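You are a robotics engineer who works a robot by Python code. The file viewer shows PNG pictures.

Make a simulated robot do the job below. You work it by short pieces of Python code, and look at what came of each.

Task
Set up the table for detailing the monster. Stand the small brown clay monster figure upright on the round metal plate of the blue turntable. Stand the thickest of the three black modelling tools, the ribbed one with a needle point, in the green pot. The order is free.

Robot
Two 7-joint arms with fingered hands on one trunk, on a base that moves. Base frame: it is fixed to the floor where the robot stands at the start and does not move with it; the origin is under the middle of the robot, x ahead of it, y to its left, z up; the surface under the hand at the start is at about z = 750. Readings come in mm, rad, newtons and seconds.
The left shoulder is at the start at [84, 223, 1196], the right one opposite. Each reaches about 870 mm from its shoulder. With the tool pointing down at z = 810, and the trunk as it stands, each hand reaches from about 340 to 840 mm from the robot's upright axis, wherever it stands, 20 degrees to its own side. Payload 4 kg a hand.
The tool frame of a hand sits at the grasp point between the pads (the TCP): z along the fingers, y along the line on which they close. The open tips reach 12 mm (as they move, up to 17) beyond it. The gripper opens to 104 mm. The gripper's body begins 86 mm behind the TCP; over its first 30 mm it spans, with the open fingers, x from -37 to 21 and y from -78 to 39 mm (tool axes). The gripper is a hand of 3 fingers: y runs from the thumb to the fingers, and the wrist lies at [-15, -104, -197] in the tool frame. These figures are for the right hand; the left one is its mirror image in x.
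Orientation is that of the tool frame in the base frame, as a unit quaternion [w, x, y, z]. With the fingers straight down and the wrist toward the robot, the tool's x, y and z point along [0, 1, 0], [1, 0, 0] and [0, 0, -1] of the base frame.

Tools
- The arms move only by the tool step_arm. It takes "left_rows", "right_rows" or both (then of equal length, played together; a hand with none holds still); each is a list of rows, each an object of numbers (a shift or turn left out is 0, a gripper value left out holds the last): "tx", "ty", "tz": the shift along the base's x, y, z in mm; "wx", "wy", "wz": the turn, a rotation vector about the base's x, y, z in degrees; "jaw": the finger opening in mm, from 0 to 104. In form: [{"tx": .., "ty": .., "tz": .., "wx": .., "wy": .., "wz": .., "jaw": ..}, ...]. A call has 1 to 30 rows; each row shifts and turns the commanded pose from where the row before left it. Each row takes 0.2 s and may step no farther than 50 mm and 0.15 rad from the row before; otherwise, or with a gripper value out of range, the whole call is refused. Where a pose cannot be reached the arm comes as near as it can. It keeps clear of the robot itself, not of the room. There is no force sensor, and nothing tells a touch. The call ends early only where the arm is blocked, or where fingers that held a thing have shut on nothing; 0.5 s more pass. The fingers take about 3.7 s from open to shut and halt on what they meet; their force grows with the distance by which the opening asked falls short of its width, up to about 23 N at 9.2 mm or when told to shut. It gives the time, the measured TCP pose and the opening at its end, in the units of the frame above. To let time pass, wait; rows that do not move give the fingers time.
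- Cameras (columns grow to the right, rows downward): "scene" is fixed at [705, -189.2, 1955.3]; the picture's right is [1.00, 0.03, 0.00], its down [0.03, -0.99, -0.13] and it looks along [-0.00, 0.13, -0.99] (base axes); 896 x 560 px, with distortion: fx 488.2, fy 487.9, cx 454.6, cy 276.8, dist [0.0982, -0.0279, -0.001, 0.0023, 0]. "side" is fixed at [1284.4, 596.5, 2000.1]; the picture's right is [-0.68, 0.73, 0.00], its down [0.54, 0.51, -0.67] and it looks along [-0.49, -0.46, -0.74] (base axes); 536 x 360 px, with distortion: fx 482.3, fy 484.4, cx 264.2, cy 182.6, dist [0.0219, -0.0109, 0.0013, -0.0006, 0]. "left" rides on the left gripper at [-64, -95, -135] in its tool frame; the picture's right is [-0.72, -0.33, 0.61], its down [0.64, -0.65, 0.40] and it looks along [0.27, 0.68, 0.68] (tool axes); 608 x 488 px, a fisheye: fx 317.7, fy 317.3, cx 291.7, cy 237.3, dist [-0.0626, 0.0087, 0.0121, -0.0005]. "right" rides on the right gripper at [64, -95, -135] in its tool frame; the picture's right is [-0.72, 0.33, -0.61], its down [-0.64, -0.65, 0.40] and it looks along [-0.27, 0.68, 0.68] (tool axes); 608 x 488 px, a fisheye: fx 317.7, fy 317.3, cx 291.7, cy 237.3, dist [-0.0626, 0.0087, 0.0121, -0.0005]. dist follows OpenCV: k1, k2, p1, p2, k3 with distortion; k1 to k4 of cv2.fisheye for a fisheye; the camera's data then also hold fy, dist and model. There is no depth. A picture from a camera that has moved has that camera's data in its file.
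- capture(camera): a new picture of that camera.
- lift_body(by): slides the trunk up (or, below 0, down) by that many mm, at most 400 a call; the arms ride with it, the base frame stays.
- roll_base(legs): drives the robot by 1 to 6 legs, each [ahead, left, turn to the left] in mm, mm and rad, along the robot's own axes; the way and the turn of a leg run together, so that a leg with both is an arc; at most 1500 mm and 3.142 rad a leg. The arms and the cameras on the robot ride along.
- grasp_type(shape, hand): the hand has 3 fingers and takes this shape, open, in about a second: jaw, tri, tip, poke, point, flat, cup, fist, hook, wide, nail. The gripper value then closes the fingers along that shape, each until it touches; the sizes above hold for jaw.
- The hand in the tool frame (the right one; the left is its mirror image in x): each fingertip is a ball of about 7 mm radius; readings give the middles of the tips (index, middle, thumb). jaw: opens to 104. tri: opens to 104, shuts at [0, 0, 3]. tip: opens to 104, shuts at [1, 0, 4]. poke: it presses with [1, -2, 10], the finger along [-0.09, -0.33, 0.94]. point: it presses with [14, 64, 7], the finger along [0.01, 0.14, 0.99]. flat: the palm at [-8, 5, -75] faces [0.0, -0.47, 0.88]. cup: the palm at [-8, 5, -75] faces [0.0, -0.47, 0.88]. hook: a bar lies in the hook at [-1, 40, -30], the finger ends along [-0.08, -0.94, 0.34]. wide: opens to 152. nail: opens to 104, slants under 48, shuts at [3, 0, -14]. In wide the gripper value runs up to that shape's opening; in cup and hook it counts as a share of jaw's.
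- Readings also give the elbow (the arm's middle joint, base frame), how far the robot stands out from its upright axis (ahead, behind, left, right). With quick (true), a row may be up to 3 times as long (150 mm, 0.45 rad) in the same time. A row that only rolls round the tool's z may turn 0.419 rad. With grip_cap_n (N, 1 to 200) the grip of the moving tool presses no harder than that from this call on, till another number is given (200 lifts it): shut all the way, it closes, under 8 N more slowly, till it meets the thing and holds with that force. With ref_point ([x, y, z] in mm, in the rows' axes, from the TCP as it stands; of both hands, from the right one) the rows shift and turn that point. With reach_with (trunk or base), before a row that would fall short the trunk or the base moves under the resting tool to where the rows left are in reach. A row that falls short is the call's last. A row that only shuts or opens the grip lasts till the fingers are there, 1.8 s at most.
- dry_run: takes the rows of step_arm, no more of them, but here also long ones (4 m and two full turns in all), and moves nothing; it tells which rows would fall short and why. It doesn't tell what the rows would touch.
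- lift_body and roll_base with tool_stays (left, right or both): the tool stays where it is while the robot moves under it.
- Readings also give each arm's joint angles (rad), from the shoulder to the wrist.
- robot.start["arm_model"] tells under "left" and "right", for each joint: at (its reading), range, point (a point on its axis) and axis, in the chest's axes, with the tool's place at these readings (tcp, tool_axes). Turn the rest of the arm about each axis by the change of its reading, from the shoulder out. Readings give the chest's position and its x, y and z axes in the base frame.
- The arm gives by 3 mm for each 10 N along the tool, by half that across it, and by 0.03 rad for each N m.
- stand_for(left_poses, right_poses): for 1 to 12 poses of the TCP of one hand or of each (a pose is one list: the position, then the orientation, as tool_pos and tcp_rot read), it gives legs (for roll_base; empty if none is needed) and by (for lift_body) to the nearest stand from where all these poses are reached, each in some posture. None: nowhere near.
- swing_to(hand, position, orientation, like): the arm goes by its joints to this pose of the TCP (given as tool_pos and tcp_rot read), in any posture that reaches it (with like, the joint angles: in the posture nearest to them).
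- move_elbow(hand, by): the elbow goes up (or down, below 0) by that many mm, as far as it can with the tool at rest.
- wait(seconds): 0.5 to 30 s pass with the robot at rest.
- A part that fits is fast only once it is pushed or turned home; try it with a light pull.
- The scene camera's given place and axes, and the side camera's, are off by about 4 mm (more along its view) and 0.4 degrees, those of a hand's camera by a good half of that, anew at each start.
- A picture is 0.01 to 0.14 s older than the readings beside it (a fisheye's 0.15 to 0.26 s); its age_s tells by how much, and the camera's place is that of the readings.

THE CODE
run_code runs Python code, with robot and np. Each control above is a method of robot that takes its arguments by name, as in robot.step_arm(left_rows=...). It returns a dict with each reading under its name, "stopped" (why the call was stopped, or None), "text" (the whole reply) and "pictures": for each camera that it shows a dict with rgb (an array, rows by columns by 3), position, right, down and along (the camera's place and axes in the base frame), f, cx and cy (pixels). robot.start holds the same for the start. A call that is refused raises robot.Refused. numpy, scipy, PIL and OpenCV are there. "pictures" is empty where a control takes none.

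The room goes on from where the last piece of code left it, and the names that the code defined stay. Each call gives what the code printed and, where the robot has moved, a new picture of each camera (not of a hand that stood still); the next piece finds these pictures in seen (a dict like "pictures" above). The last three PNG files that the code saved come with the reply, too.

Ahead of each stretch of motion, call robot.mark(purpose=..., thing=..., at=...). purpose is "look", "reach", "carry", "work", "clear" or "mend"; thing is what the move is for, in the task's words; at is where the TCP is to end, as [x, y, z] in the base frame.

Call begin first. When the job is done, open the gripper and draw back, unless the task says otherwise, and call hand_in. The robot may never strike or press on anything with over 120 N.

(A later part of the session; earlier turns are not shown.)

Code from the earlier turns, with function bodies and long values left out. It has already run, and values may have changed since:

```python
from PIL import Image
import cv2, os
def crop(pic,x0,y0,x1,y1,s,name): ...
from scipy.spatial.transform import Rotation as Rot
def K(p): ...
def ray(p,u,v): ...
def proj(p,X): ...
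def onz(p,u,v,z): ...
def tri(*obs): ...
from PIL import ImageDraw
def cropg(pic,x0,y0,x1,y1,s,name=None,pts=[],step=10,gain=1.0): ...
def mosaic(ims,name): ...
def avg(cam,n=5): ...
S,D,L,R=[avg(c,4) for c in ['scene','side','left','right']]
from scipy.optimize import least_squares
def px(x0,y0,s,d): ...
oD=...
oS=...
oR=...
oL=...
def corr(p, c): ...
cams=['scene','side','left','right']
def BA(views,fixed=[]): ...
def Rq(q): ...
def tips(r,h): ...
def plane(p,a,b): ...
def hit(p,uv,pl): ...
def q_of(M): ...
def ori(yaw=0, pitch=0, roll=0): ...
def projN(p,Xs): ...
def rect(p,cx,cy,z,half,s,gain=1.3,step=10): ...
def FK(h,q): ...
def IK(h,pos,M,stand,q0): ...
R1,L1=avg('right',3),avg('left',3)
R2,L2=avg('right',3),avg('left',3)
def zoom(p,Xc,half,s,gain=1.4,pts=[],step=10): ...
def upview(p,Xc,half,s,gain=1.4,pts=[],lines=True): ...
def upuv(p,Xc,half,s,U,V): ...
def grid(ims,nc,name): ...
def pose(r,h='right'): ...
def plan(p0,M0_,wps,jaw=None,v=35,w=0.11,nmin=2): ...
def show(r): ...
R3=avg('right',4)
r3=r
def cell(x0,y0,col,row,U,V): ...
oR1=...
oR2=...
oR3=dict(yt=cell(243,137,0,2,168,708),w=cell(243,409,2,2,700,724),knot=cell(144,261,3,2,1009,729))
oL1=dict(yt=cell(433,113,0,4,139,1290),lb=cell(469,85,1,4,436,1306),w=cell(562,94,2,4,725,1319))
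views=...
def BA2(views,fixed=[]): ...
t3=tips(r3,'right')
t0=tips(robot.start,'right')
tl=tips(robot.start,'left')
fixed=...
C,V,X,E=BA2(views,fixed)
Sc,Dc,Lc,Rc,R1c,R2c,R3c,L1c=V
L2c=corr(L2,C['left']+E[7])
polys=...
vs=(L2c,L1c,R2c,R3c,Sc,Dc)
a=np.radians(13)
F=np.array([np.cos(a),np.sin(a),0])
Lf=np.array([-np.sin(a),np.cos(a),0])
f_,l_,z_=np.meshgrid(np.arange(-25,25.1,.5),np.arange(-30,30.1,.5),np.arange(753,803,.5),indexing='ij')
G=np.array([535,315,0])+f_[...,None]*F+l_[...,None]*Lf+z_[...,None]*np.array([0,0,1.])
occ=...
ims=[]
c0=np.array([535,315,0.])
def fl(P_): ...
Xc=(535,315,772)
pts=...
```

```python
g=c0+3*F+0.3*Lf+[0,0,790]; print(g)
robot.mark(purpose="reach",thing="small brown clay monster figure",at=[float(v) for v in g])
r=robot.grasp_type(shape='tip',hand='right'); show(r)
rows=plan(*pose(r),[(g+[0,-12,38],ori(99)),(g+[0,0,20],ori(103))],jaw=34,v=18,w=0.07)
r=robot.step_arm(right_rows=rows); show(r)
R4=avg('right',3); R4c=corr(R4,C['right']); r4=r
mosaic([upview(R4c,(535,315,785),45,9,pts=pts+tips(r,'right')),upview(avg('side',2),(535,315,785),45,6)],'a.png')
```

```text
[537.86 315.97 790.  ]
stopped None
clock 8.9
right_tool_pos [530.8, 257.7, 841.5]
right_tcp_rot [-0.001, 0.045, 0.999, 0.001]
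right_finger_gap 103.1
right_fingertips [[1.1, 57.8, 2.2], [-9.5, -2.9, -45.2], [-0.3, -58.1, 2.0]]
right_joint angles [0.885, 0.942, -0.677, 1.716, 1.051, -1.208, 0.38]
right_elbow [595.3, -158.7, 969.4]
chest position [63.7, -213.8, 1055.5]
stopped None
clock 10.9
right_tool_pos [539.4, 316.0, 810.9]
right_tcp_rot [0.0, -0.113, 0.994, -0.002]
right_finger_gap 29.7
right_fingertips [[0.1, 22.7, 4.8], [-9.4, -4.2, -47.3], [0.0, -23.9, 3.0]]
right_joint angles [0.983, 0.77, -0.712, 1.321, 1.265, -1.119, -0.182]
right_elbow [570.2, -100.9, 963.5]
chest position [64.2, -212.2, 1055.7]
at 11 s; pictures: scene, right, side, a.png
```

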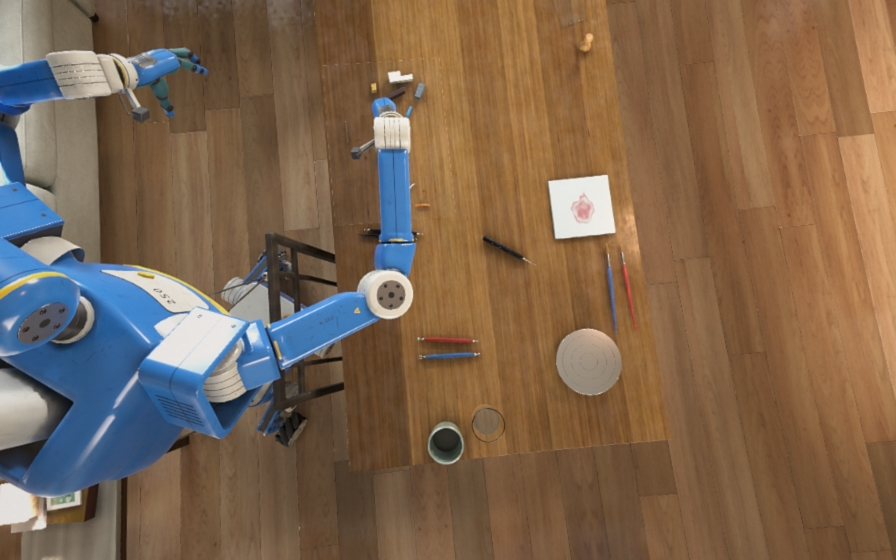

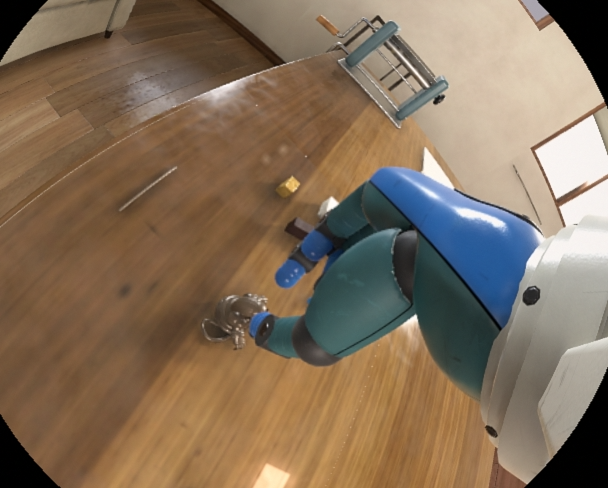

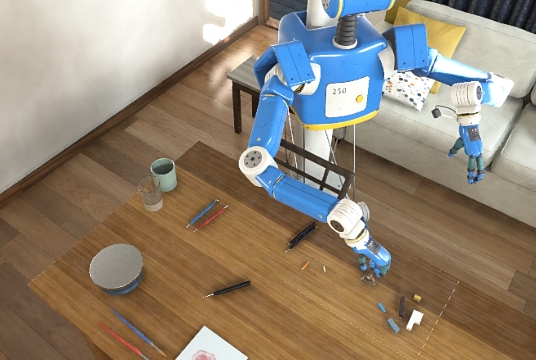

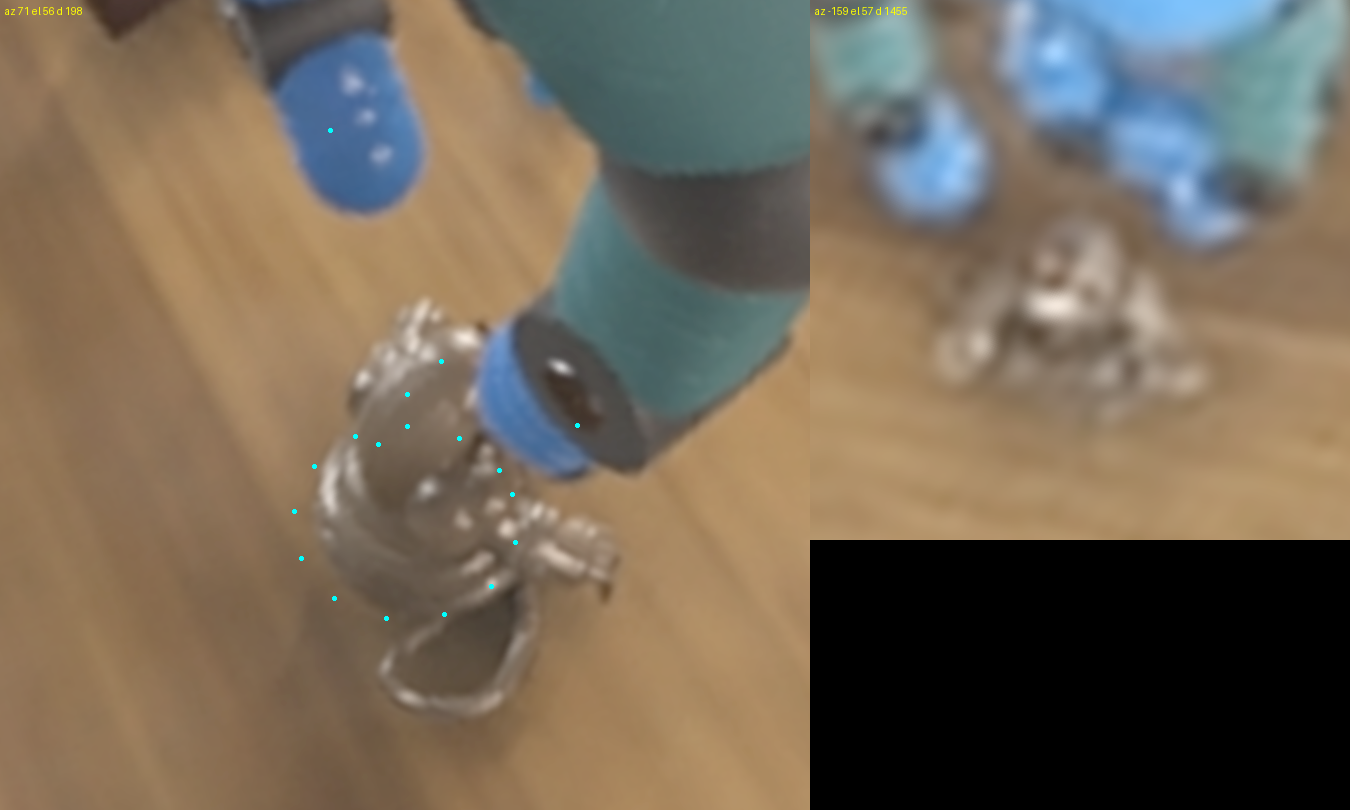

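```python
r=robot.capture(camera='right'); print(r['text'])
R4=avg('right',3); R4c=corr(R4,C['right']); r4=r
tp=tips(r,'right') if 'right_tool_pos' in r else []
print([fl(t) for t in tp])
mosaic([upview(R4c,(535,315,785),45,9,pts=pts+tp),cropg(R4c,100,160,340,380,3,pts=[X['knot'],X['yt']]+tp,step=20)],'a.png')
```

```text
taken
[]
at 11 s; pictures: a.png
```

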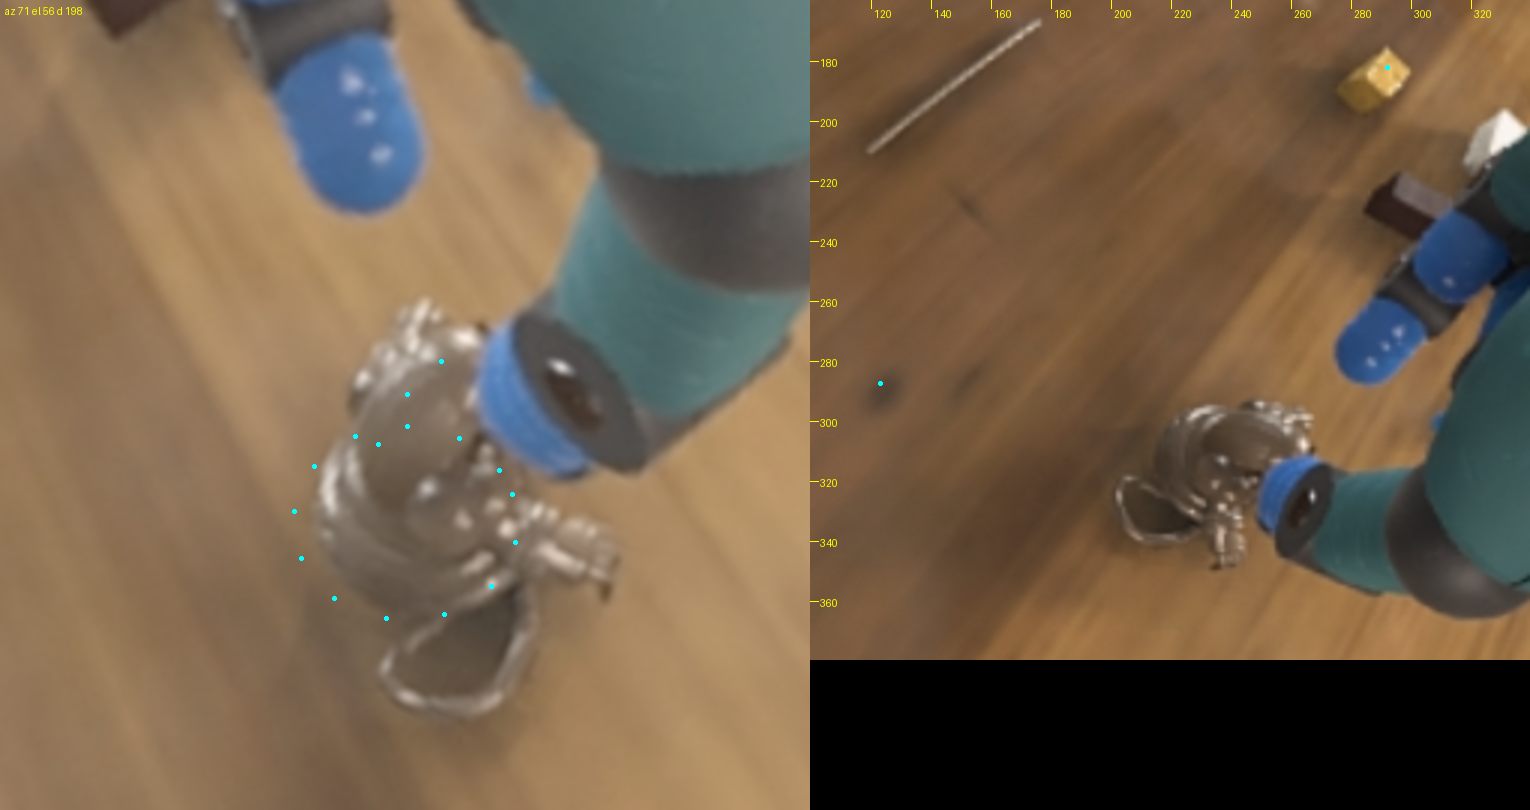

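```python
d=robot.dry_run(right_rows=[{'tz':0}]); print(d['text'])
print(R4['position'],seen['right']['position'])
for UV,z in [((362,150),806.5),((548,398),807.5)]:
    print(fl(onz(*upuv(R4c,(535,315,785),45,9,*UV),z)))
pl=(c0+0.3*Lf,Lf)
for UV in [(405,460),(418,410),(440,375),(462,345)]:
    print(UV,fl(hit(R4c,upuv(R4c,(535,315,785),45,9,*UV)[1:],pl)))
print(fl(onz(R4c,124,290,751)),fl(X['knot']))
```

```text
every row is in reach
right fingertips at the last pose, as now bent (base frame): [[534.0, 338.0, 806.0], [549.0, 314.0, 858.0], [545.0, 292.0, 807.0]]
[498.  211.5 947.2] [498.  211.5 947.2]
[  5.7  18.  806.5]
[  4.1 -19.6 807.5]
(405, 460) [  0.2   0.3 773.1]
(418, 410) [  1.9   0.3 782.1]
(440, 375) [  4.8   0.3 786.9]
(462, 345) [  7.5   0.3 790.5]
[-66.  -32.4 751. ] [-67.7 -31.4 751. ]
at 11 s; pictures: scene, side
```

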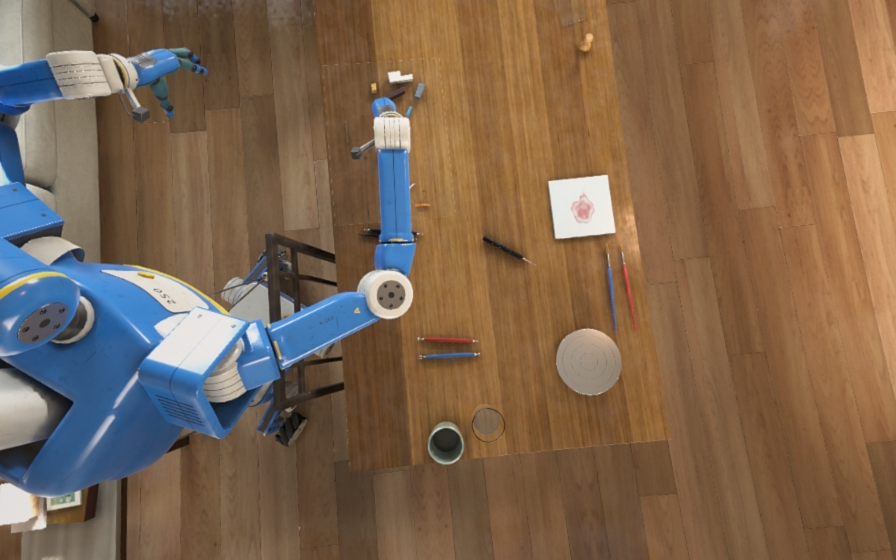

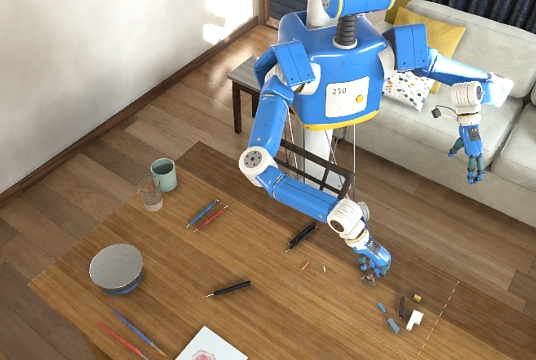

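```python
robot.mark(purpose="reach",thing="small brown clay monster figure",at=[538.4,315.8,789.6])
r=robot.step_arm(right_rows=[dict(tx=-.6,ty=-.1,tz=-6),dict(tx=-.4,ty=-.1,tz=-8),dict(tz=-5),dict(tz=-2.3)]); show(r)
R5=avg('right',3); R5c=corr(R5,C['right']); r5=r
print([fl(t) for t in tips(r,'right')])
mosaic([upview(R5c,(535,315,785),45,9,pts=pts+tips(r,'right')),upview(corr(avg('left',2),C['left']),(535,315,785),45,8,pts=tips(r,'right'))],'a.png')
```

```text
stopped None
clock 12.1
right_tool_pos [538.4, 316.0, 788.0]
right_tcp_rot [0.001, -0.113, 0.994, -0.002]
right_finger_gap 32.6
right_fingertips [[-0.4, 25.1, 4.4], [-9.4, -4.2, -47.3], [0.4, -25.5, 3.4]]
right_joint angles [0.953, 0.754, -0.721, 1.309, 1.248, -1.084, -0.194]
right_elbow [562.9, -103.6, 951.8]
chest position [64.2, -212.2, 1055.7]
[array([  4. ,  25.3, 783.5]), array([ 12.9,  -3.8, 835.3]), array([  3.1, -25.3, 784.7])]
at 12 s; pictures: scene, right, side, a.png
```

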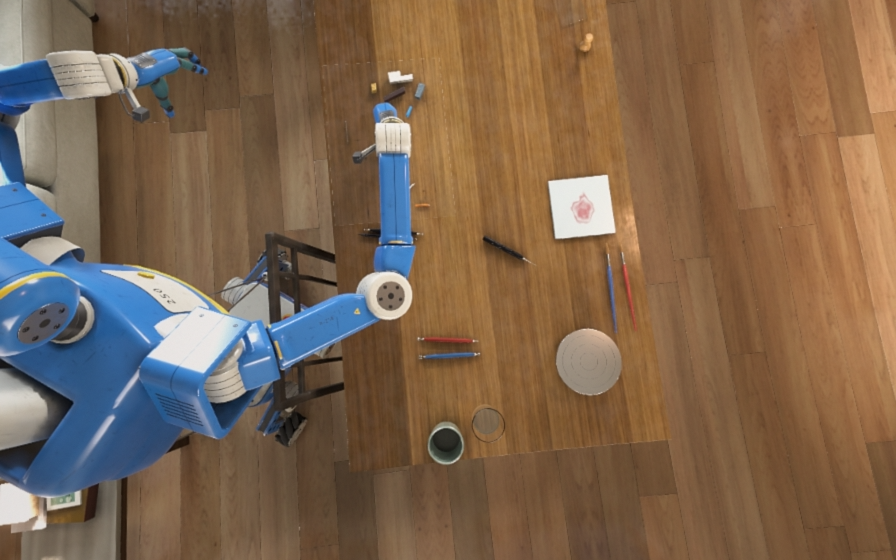

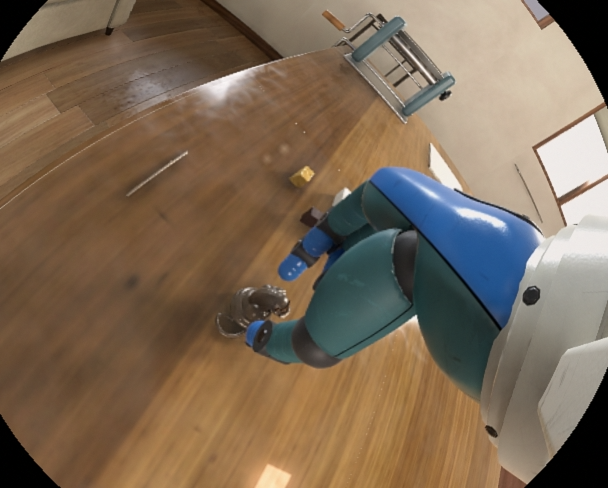

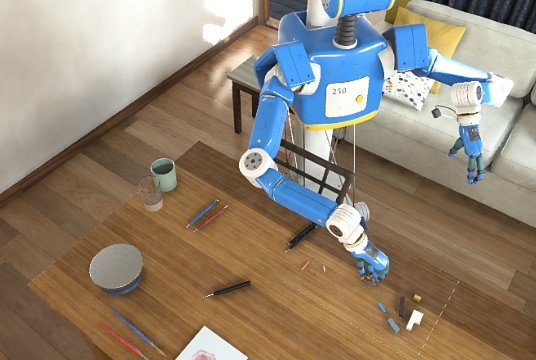

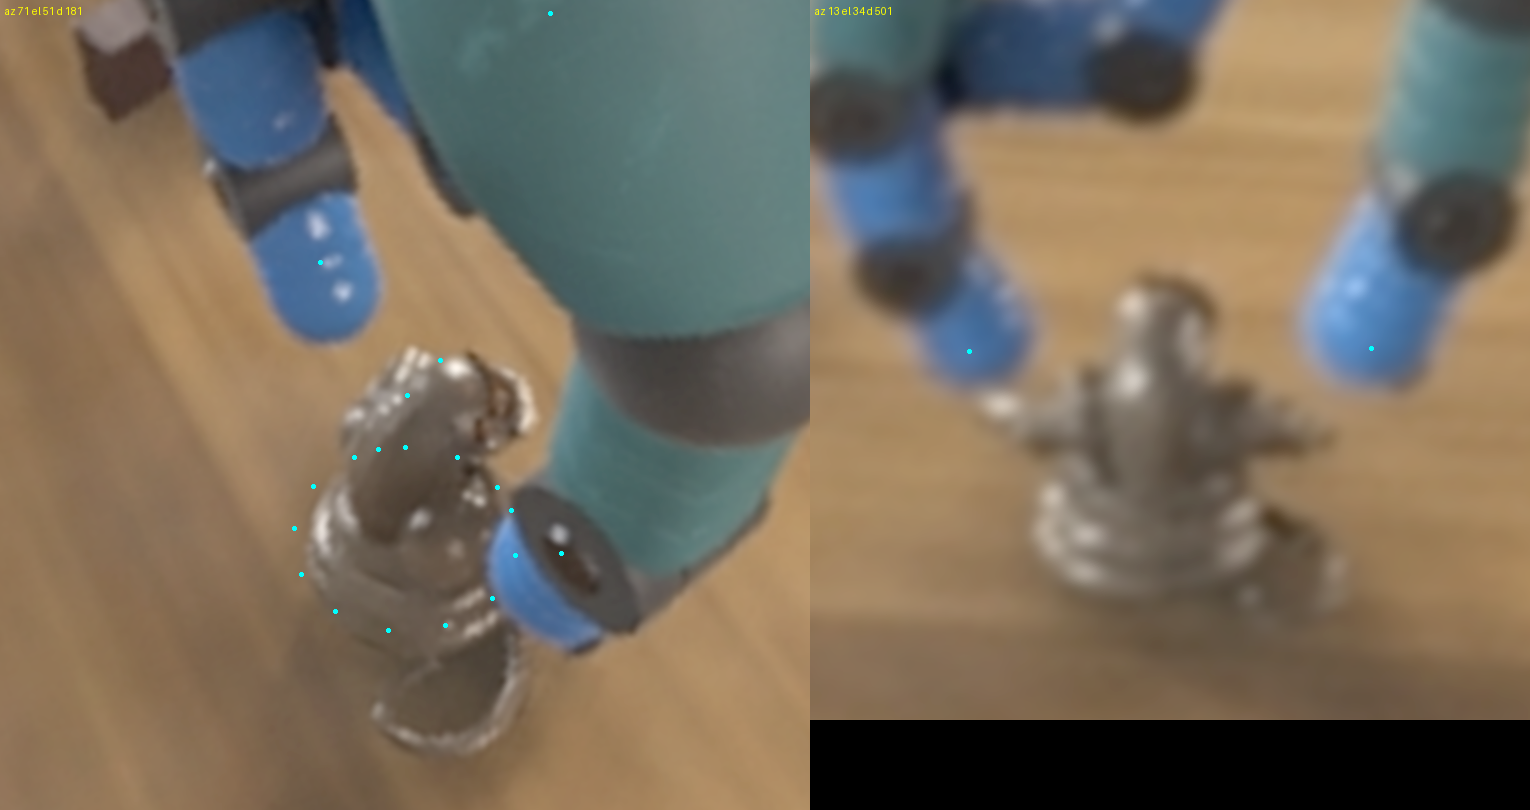

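```python
L5c=corr(avg('left',2),C['left'])
robot.mark(purpose="reach",thing="small brown clay monster figure",at=[538.4,316,788])
r=robot.step_arm(right_rows=[dict(jaw=0)],grip_cap_n=5); show(r)
R6=avg('right',3); R6c=corr(R6,C['right']); r6=r
print([fl(t) for t in tips(r,'right')])
mosaic([upview(R6c,(535,315,785),45,8),upview(corr(avg('left',2),C['left']),(535,315,785),45,8)],'a.png')
```

```text
stopped None
clock 14.1
right_tool_pos [538.2, 315.3, 789.8]
right_tcp_rot [0.001, -0.113, 0.994, -0.001]
right_finger_gap 0.0
right_fingertips [[-0.1, 7.5, 4.9], [-8.3, -2.7, -50.0], [0.4, -13.4, 3.2]]
right_joint angles [0.955, 0.754, -0.719, 1.309, 1.25, -1.086, -0.194]
right_elbow [566.3, -105.3, 956.6]
chest position [63.7, -212.4, 1055.8]
[array([  3.3,   7.1, 784.9]), array([ 11.4,  -3. , 839.8]), array([  2.8, -13.8, 786.6])]
at 14 s; pictures: scene, right, side, a.png
```

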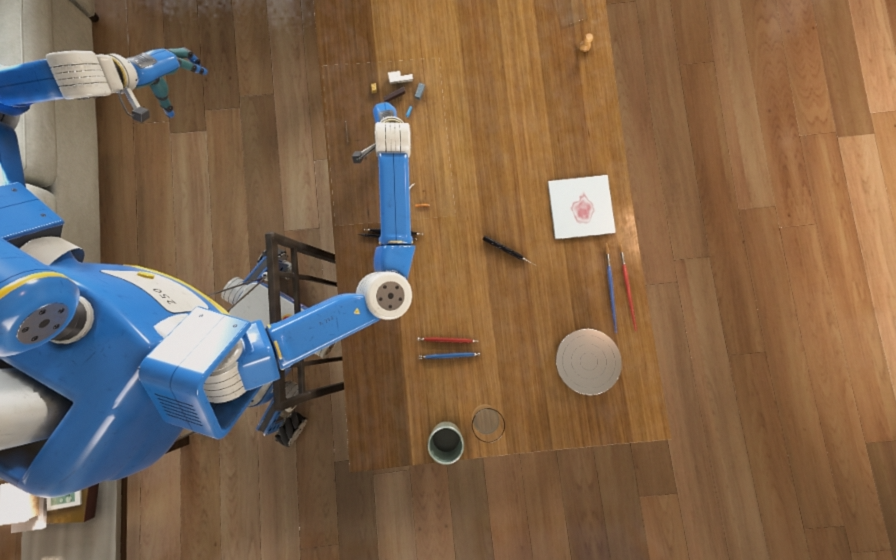

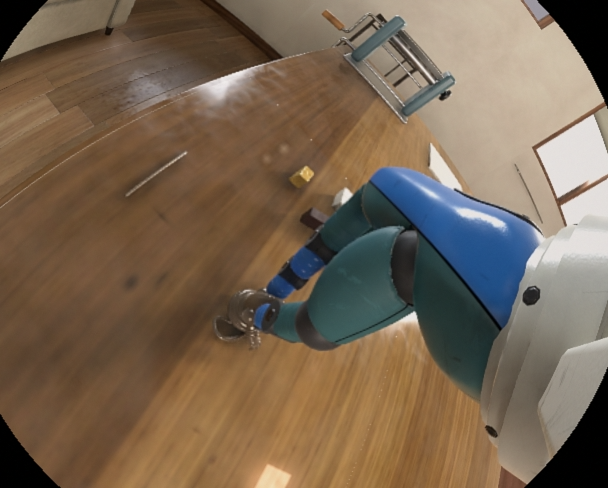

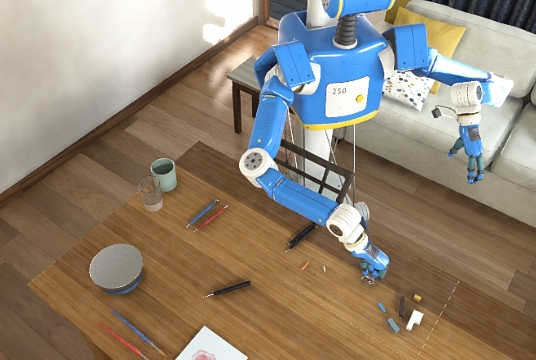

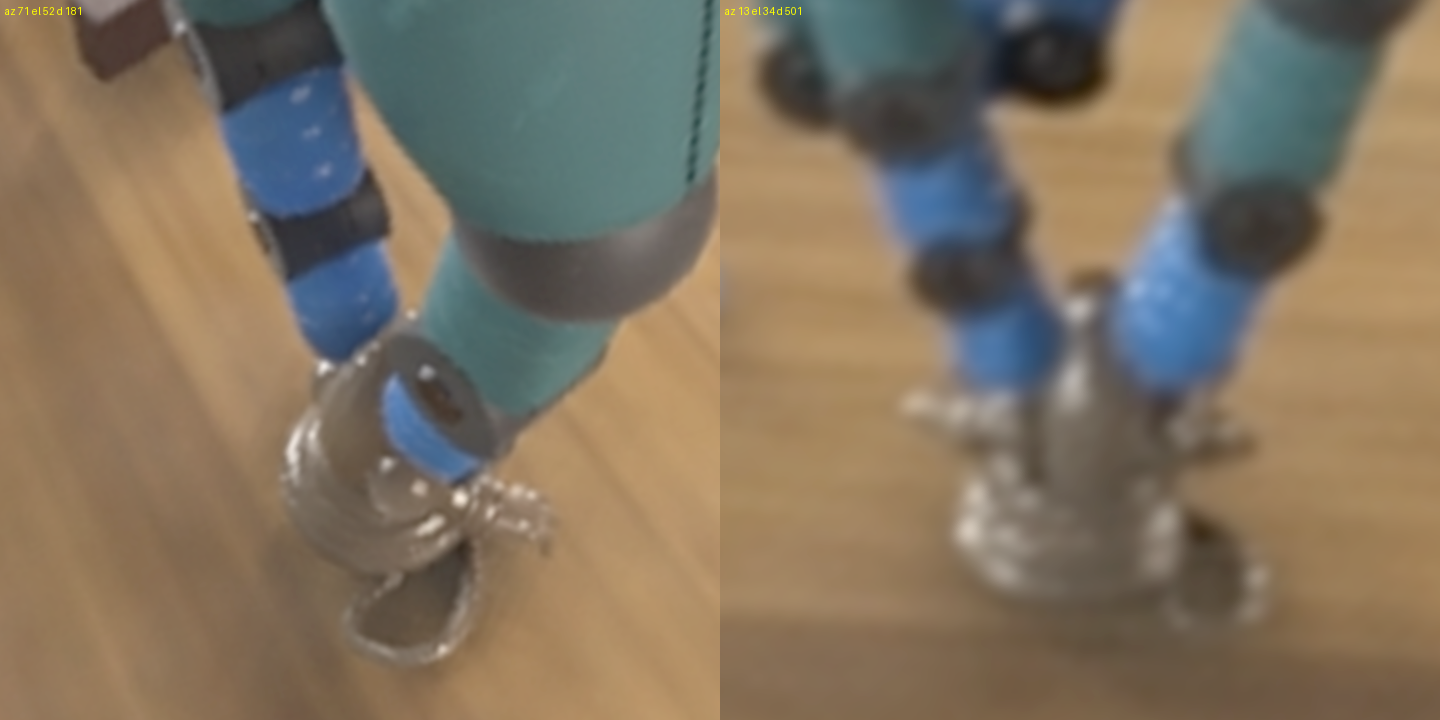

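```python
robot.mark(purpose="carry",thing="small brown clay monster figure",at=[1020,-228,844])
r=robot.step_arm(right_rows=[dict(tz=4),dict(tz=8),dict(tz=10),dict(tz=10),dict(tz=8)]); show(r)
R7=avg('right',3); R7c=corr(R7,C['right']); r7=r
L7c=corr(avg('left',2),C['left'])
mosaic([upview(R7c,(535,315,825),45,8),upview(L7c,(535,315,825),45,8)],'a.png')
```

```text
stopped None
clock 15.5
right_tool_pos [537.5, 314.6, 828.9]
right_tcp_rot [0.001, -0.113, 0.994, -0.002]
right_finger_gap 0.0
right_fingertips [[-0.1, 7.5, 4.9], [-8.9, -1.2, -57.7], [-1.2, -12.0, 3.5]]
right_joint angles [1.014, 0.792, -0.721, 1.34, 1.288, -1.138, -0.159]
right_elbow [571.1, -103.9, 971.1]
chest position [64.3, -212.3, 1054.5]
at 16 s; pictures: scene, right, side, a.png
```

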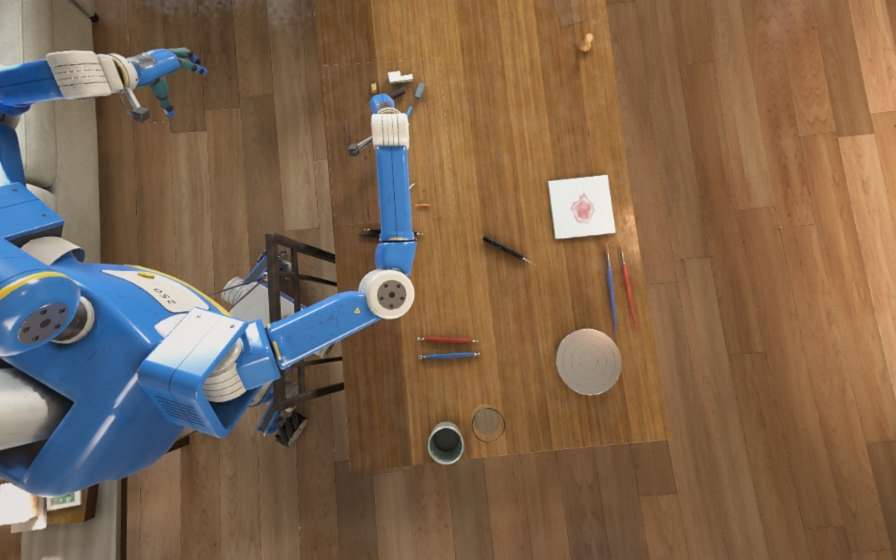

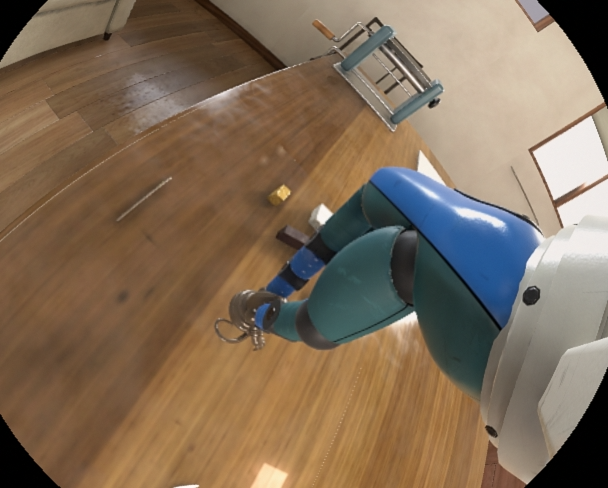

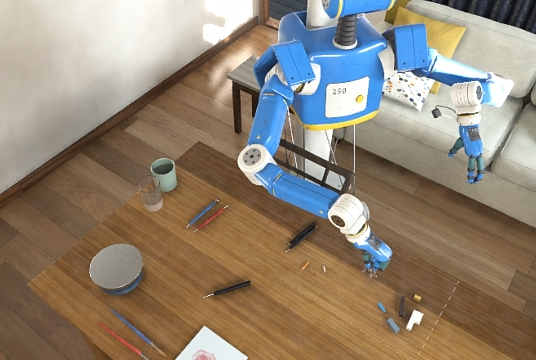

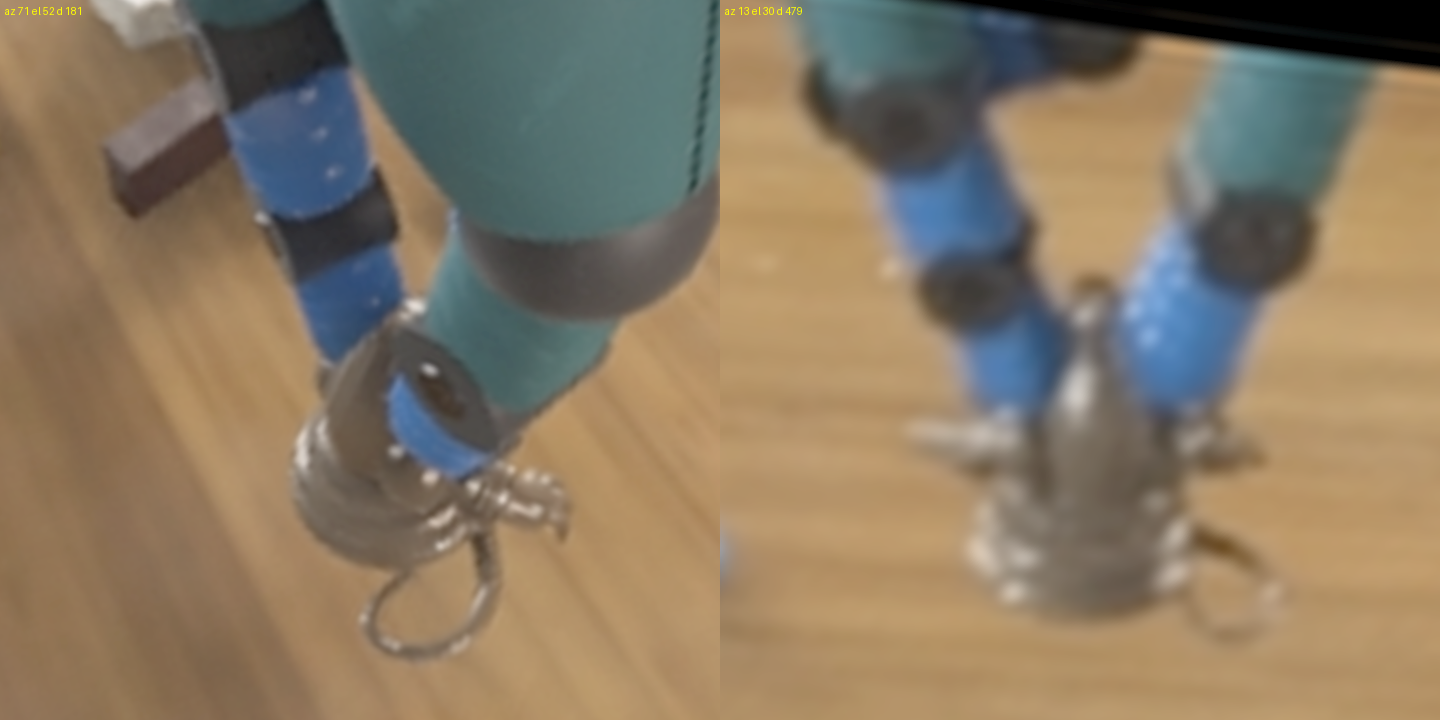

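```python
rows=plan(*pose(r),[((690,185,885),ori(75)),((900,-70,895),ori(32)),((1020,-228,866),ori(6))],v=36,w=0.1)
print(len(rows),robot.dry_run(right_rows=rows)['text'])
d=robot.dry_run(right_rows=rows+[dict(tz=-24)]); print(d['text'])
if d['text'].startswith('every row'):
    robot.mark(purpose="carry",thing="small brown clay monster figure",at=[1020,-228,844])
    r=robot.step_arm(right_rows=rows); show(r)
    R8=avg('right',3); R8c=corr(R8,C['right']); r8=r
    circ=[np.array([1023.3+75*np.cos(t),-228+75*np.sin(t),808.4]) for t in np.arange(0,6.28,.2)]
    cropg(R8c,90,170,380,450,4,'a.png',pts=circ+[[1023.3,-228,808.4]],step=20)
    mosaic([cropg(p,200,260,310,370,5,gain=1.3) for p in (R6,R7,R8)],'b.png')
```

```text
23 every row is in reach
right fingertips at the last pose, as now bent (base frame): [[1028.0, -225.0, 861.0], [1019.0, -236.0, 923.0], [1009.0, -229.0, 862.0]]
every row is in reach
right fingertips at the last pose, as now bent (base frame): [[1028.0, -225.0, 837.0], [1019.0, -236.0, 899.0], [1009.0, -229.0, 838.0]]
stopped None
clock 21.2
right_tool_pos [1022.3, -228.1, 866.5]
right_tcp_rot [0.003, 0.667, 0.745, 0.002]
right_finger_gap 0.0
right_fingertips [[1.1, 6.2, 3.6], [-8.9, -1.2, -57.7], [-0.5, -11.7, 2.7]]
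right_joint angles [0.456, 1.546, -0.407, 0.735, 1.365, -0.963, 0.314]
right_elbow [607.1, -344.1, 1056.0]
chest position [64.7, -213.2, 1055.4]
at 21 s; pictures: scene, right, side, a.png, b.png
```

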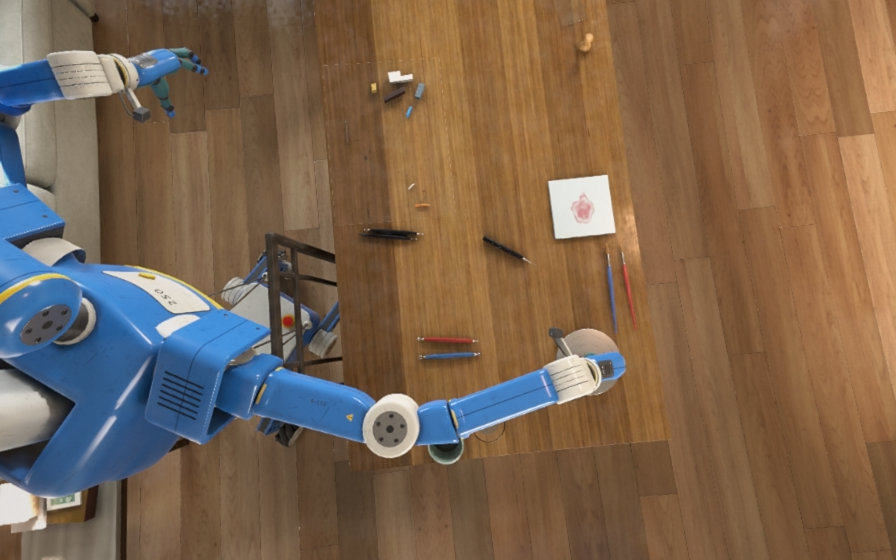

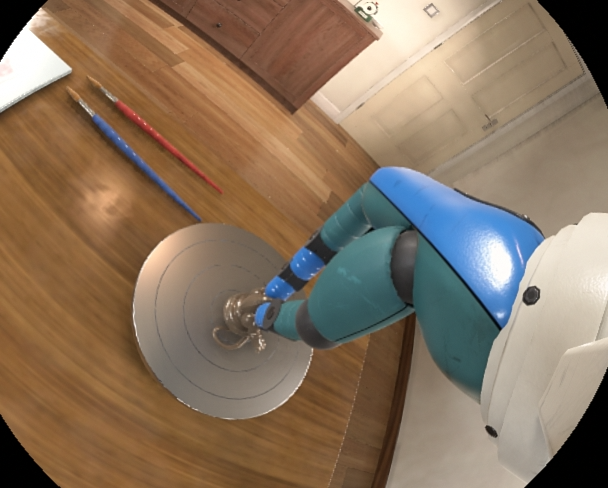

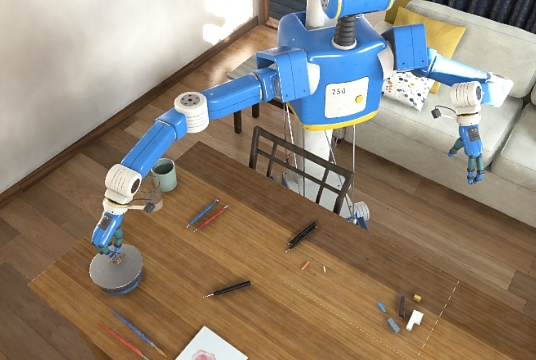

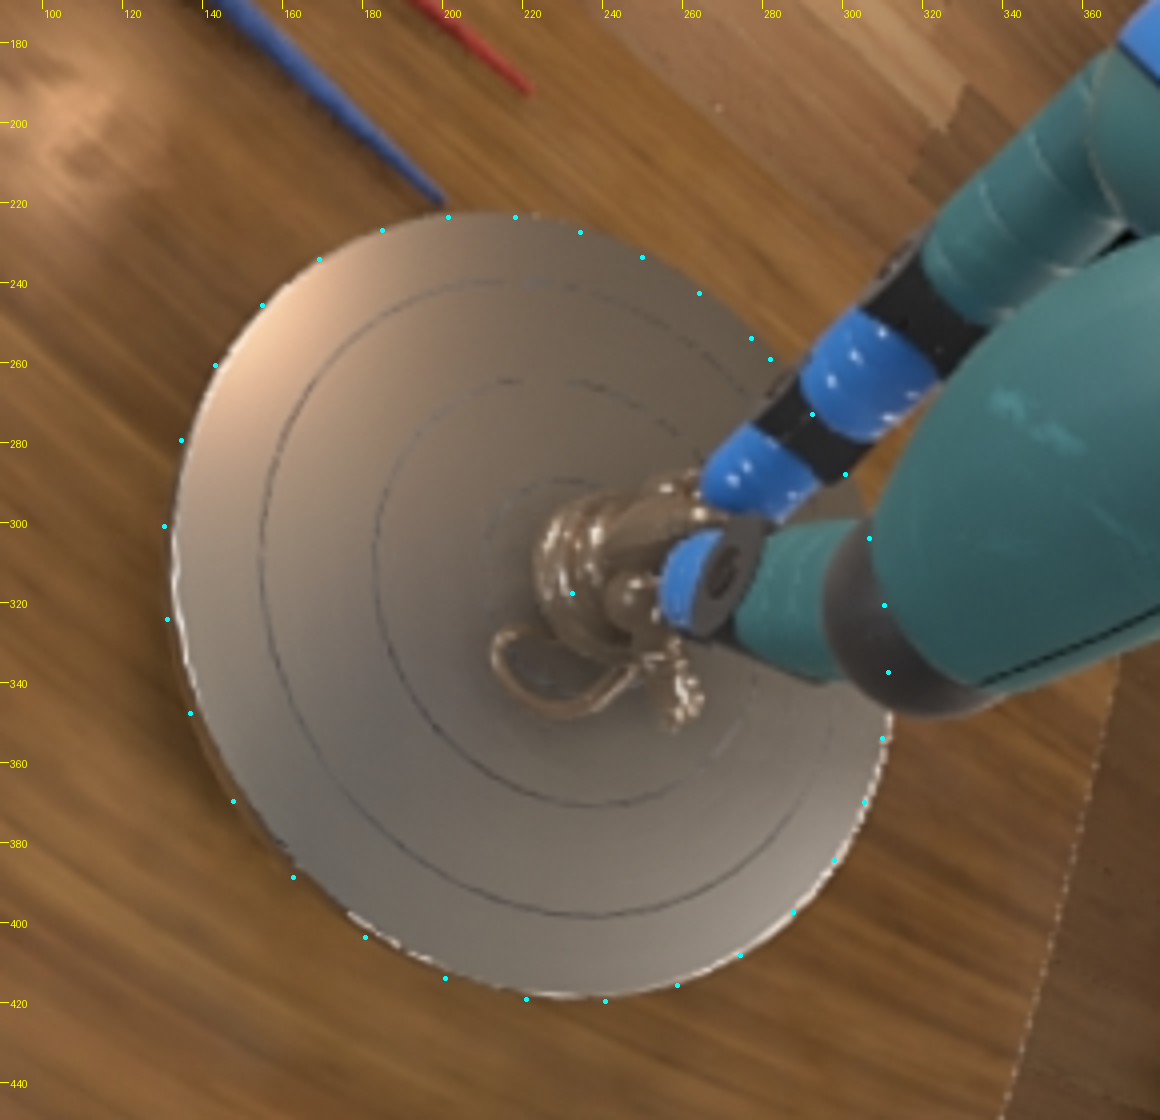

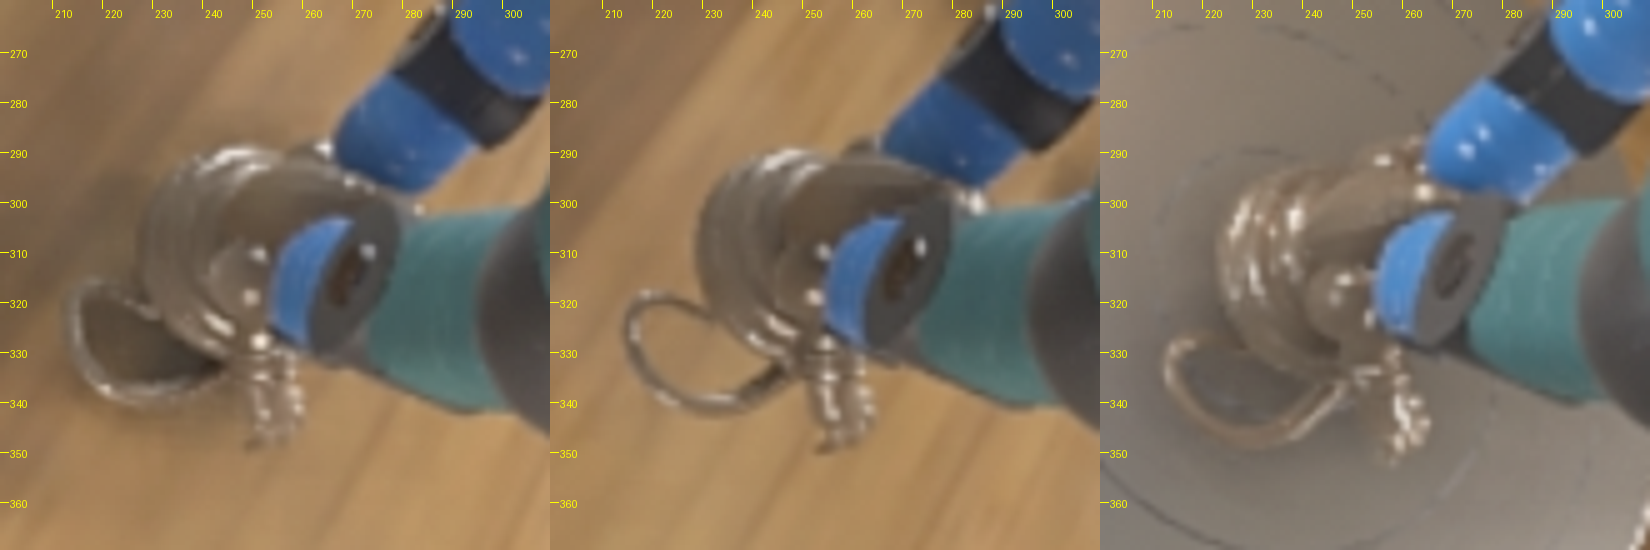

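```python
def toolcam(p,r):
    t,M=pose(r); q=dict(p); q['position']=M.T@(p['position']-t)
    for k in('right','down','along'): q[k]=M.T@p[k]
    return q
a6=[(213.5,322,756),(228,340,756),(245,333,757),(250,349,766),(249,315,775),(247,310,760)]
a8=[(213,331),(230,348),(248,335),(258,352),(248,320),(243,315)]
t6,M6=pose(r6); Pt=np.array([M6.T@(onz(R6c,*a)-t6) for a in a6]); print(Pt)
q8=toolcam(R8c,r8); pc=np.array([0,-3,4.])
def f(x):
    Q=Rot.from_rotvec(np.radians(x[3:])).apply(Pt-pc)+pc+x[:3]
    return np.r_[(projN(q8,Q)-np.array(a8)).ravel()/1.2,x[:3]/[3,.7,4],x[3:]/15]
s=least_squares(f,np.zeros(6)); print(s.x,s.fun)
# plate: rim points in R8 and scene
e8=px(90,170,4,dict(enumerate([(480,212),(330,257),(222,360),(173,560),(192,700),(352,914),(560,997),(770,936),(884,765),(680,270)])))
eS=px(350,160,5,dict(enumerate([(1194,841),(1031,1010),(1202,1177),(1359,1008),(1065,903),(1339,1092)])))
for z in (804,806,808,810,812):
    out=[]
    for p,e in((R8c,e8),(Sc,eS)):
        Q=np.array([onz(p,*uv,z)[:2] for uv in e.values()]); s2=least_squares(lambda x:np.linalg.norm(Q-x[:2],axis=1)-x[2],[1023,-228,75]); out.append(s2.x)
    print(z,out)
print('tile C',onz(R8c,72,70,761.4),X['C'])
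```

```text
[[ 16.01 -20.86  33.82]
 [  2.58 -25.07  33.85]
 [ -4.88 -14.76  32.84]
 [ -8.62 -25.94  23.87]
 [  5.05 -12.31  14.82]
 [  2.04  -2.05  29.8 ]]
[  2.15  -0.42   2.15   6.15  -1.01 -10.55] [ 1.39  1.13  1.65 -0.84 -1.56  1.5  -2.04 -0.49  0.61 -0.94  0.36 -0.73
  0.72 -0.61  0.54  0.41 -0.07 -0.7 ]
804 [array([1027.74, -230.08,   77.12]), array([1025.29, -226.86,   75.22])]
806 [array([1026.65, -229.52,   76.35]), array([1024.74, -226.79,   75.09])]
808 [array([1025.55, -228.96,   75.58]), array([1024.18, -226.73,   74.96])]
810 [array([1024.45, -228.4 ,   74.81]), array([1023.63, -226.66,   74.83])]
812 [array([1023.35, -227.84,   74.05]), array([1023.08, -226.6 ,   74.7 ])]
tile C [1104.66   84.43  761.4 ] [1106.34   90.03  761.36]
at 21 s; pictures: none, as the robot has not moved
```

```python
robot.mark(purpose="carry",thing="small brown clay monster figure",at=[1023,-228,846.5])
r=robot.step_arm(right_rows=[dict(tx=.5,tz=-5),dict(tx=.5,tz=-7),dict(tz=-4),dict(tz=-2),dict(tz=-1.5)]); show(r)
R9=avg('right',3); R9c=corr(R9,C['right']); r9=r
mosaic([cropg(p,200,260,310,370,5,gain=1.3) for p in (R6,R8,R9)],'b.png')
D9=corr(avg('side',3),C['side'])
upview(D9,(1023,-228,830),60,6).save('a.png')
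```

```text
stopped None
clock 22.6
right_tool_pos [1021.5, -226.4, 849.2]
right_tcp_rot [0.004, 0.667, 0.745, 0.003]
right_finger_gap 0.0
right_fingertips [[1.1, 6.2, 3.6], [-8.9, -1.2, -57.7], [-1.4, -11.4, 2.7]]
right_joint angles [0.426, 1.525, -0.405, 0.74, 1.361, -0.929, 0.328]
right_elbow [605.9, -343.4, 1051.4]
chest position [64.4, -213.2, 1055.4]
at 23 s; pictures: scene, right, side, b.png, a.png
```

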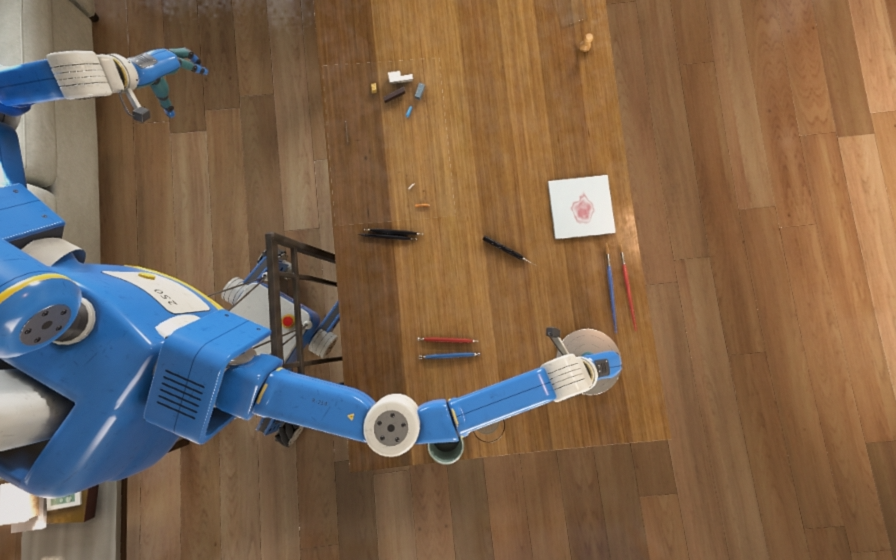

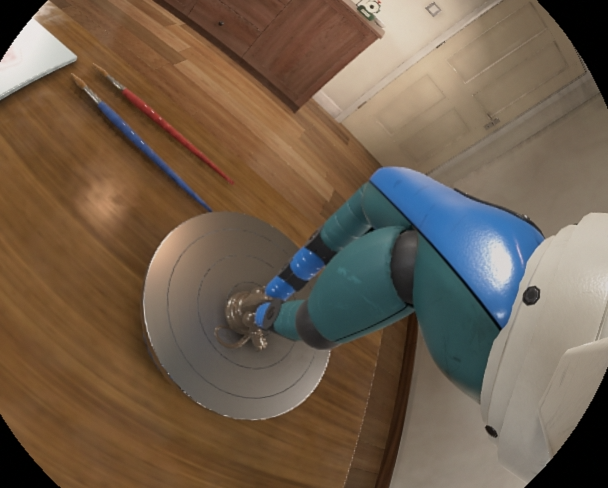

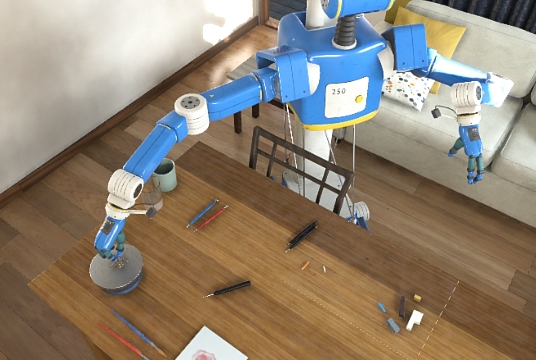

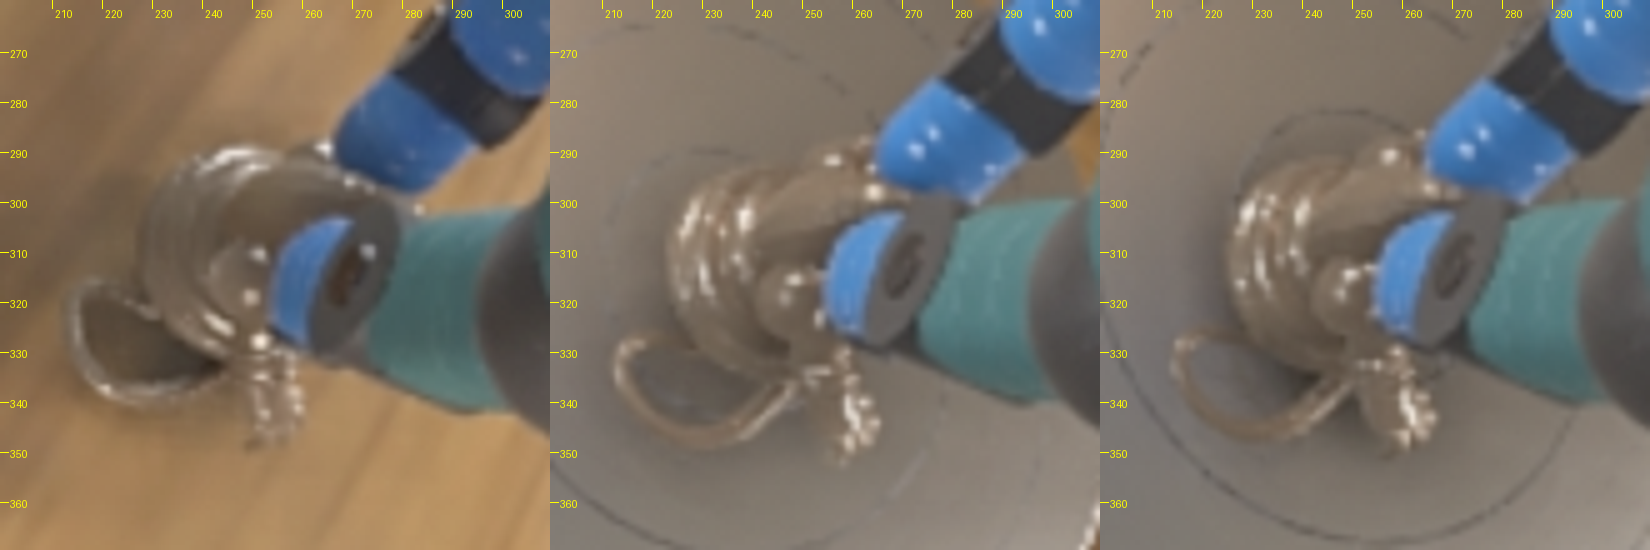

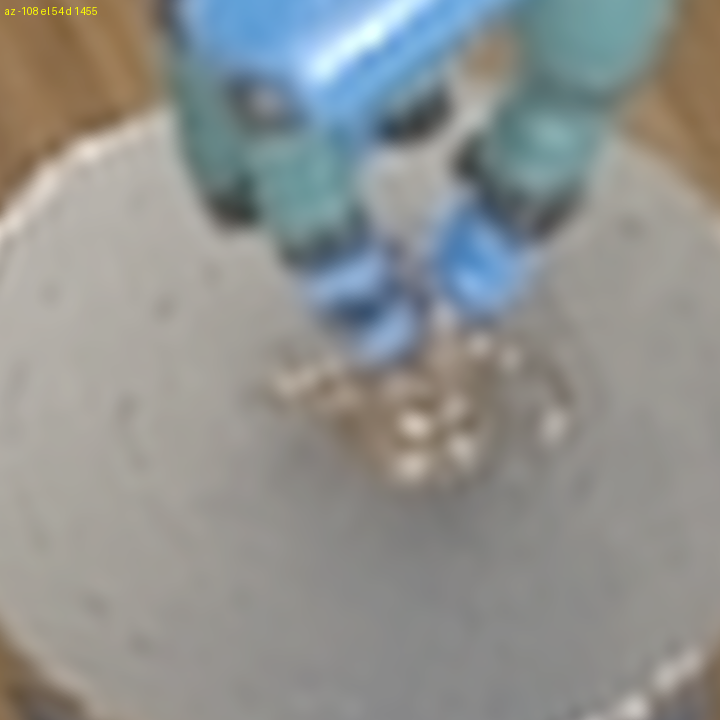

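```python
robot.mark(purpose="clear",thing="small brown clay monster figure",at=[1021.5,-226.5,900])
r=robot.step_arm(right_rows=[dict(jaw=34)]); show(r)
R10=avg('right',3); r10=r
mosaic([cropg(p,200,260,310,370,5,gain=1.3) for p in (R5,R9,R10)],'b.png')
# tool geometry
mosaic([rect(p,845,38,761,85,3,step=20) for p in (Sc,Rc,R2c)],'a.png')
```

```text
stopped None
clock 23.5
right_tool_pos [1020.8, -226.6, 847.4]
right_tcp_rot [0.002, 0.667, 0.745, 0.003]
right_finger_gap 32.8
right_fingertips [[0.0, 24.1, 3.9], [-8.2, -3.8, -47.9], [0.1, -24.6, 2.9]]
right_joint angles [0.426, 1.524, -0.405, 0.738, 1.361, -0.929, 0.328]
right_elbow [605.9, -343.4, 1051.4]
chest position [64.6, -213.1, 1055.4]
at 24 s; pictures: scene, right, side, b.png, a.png
```

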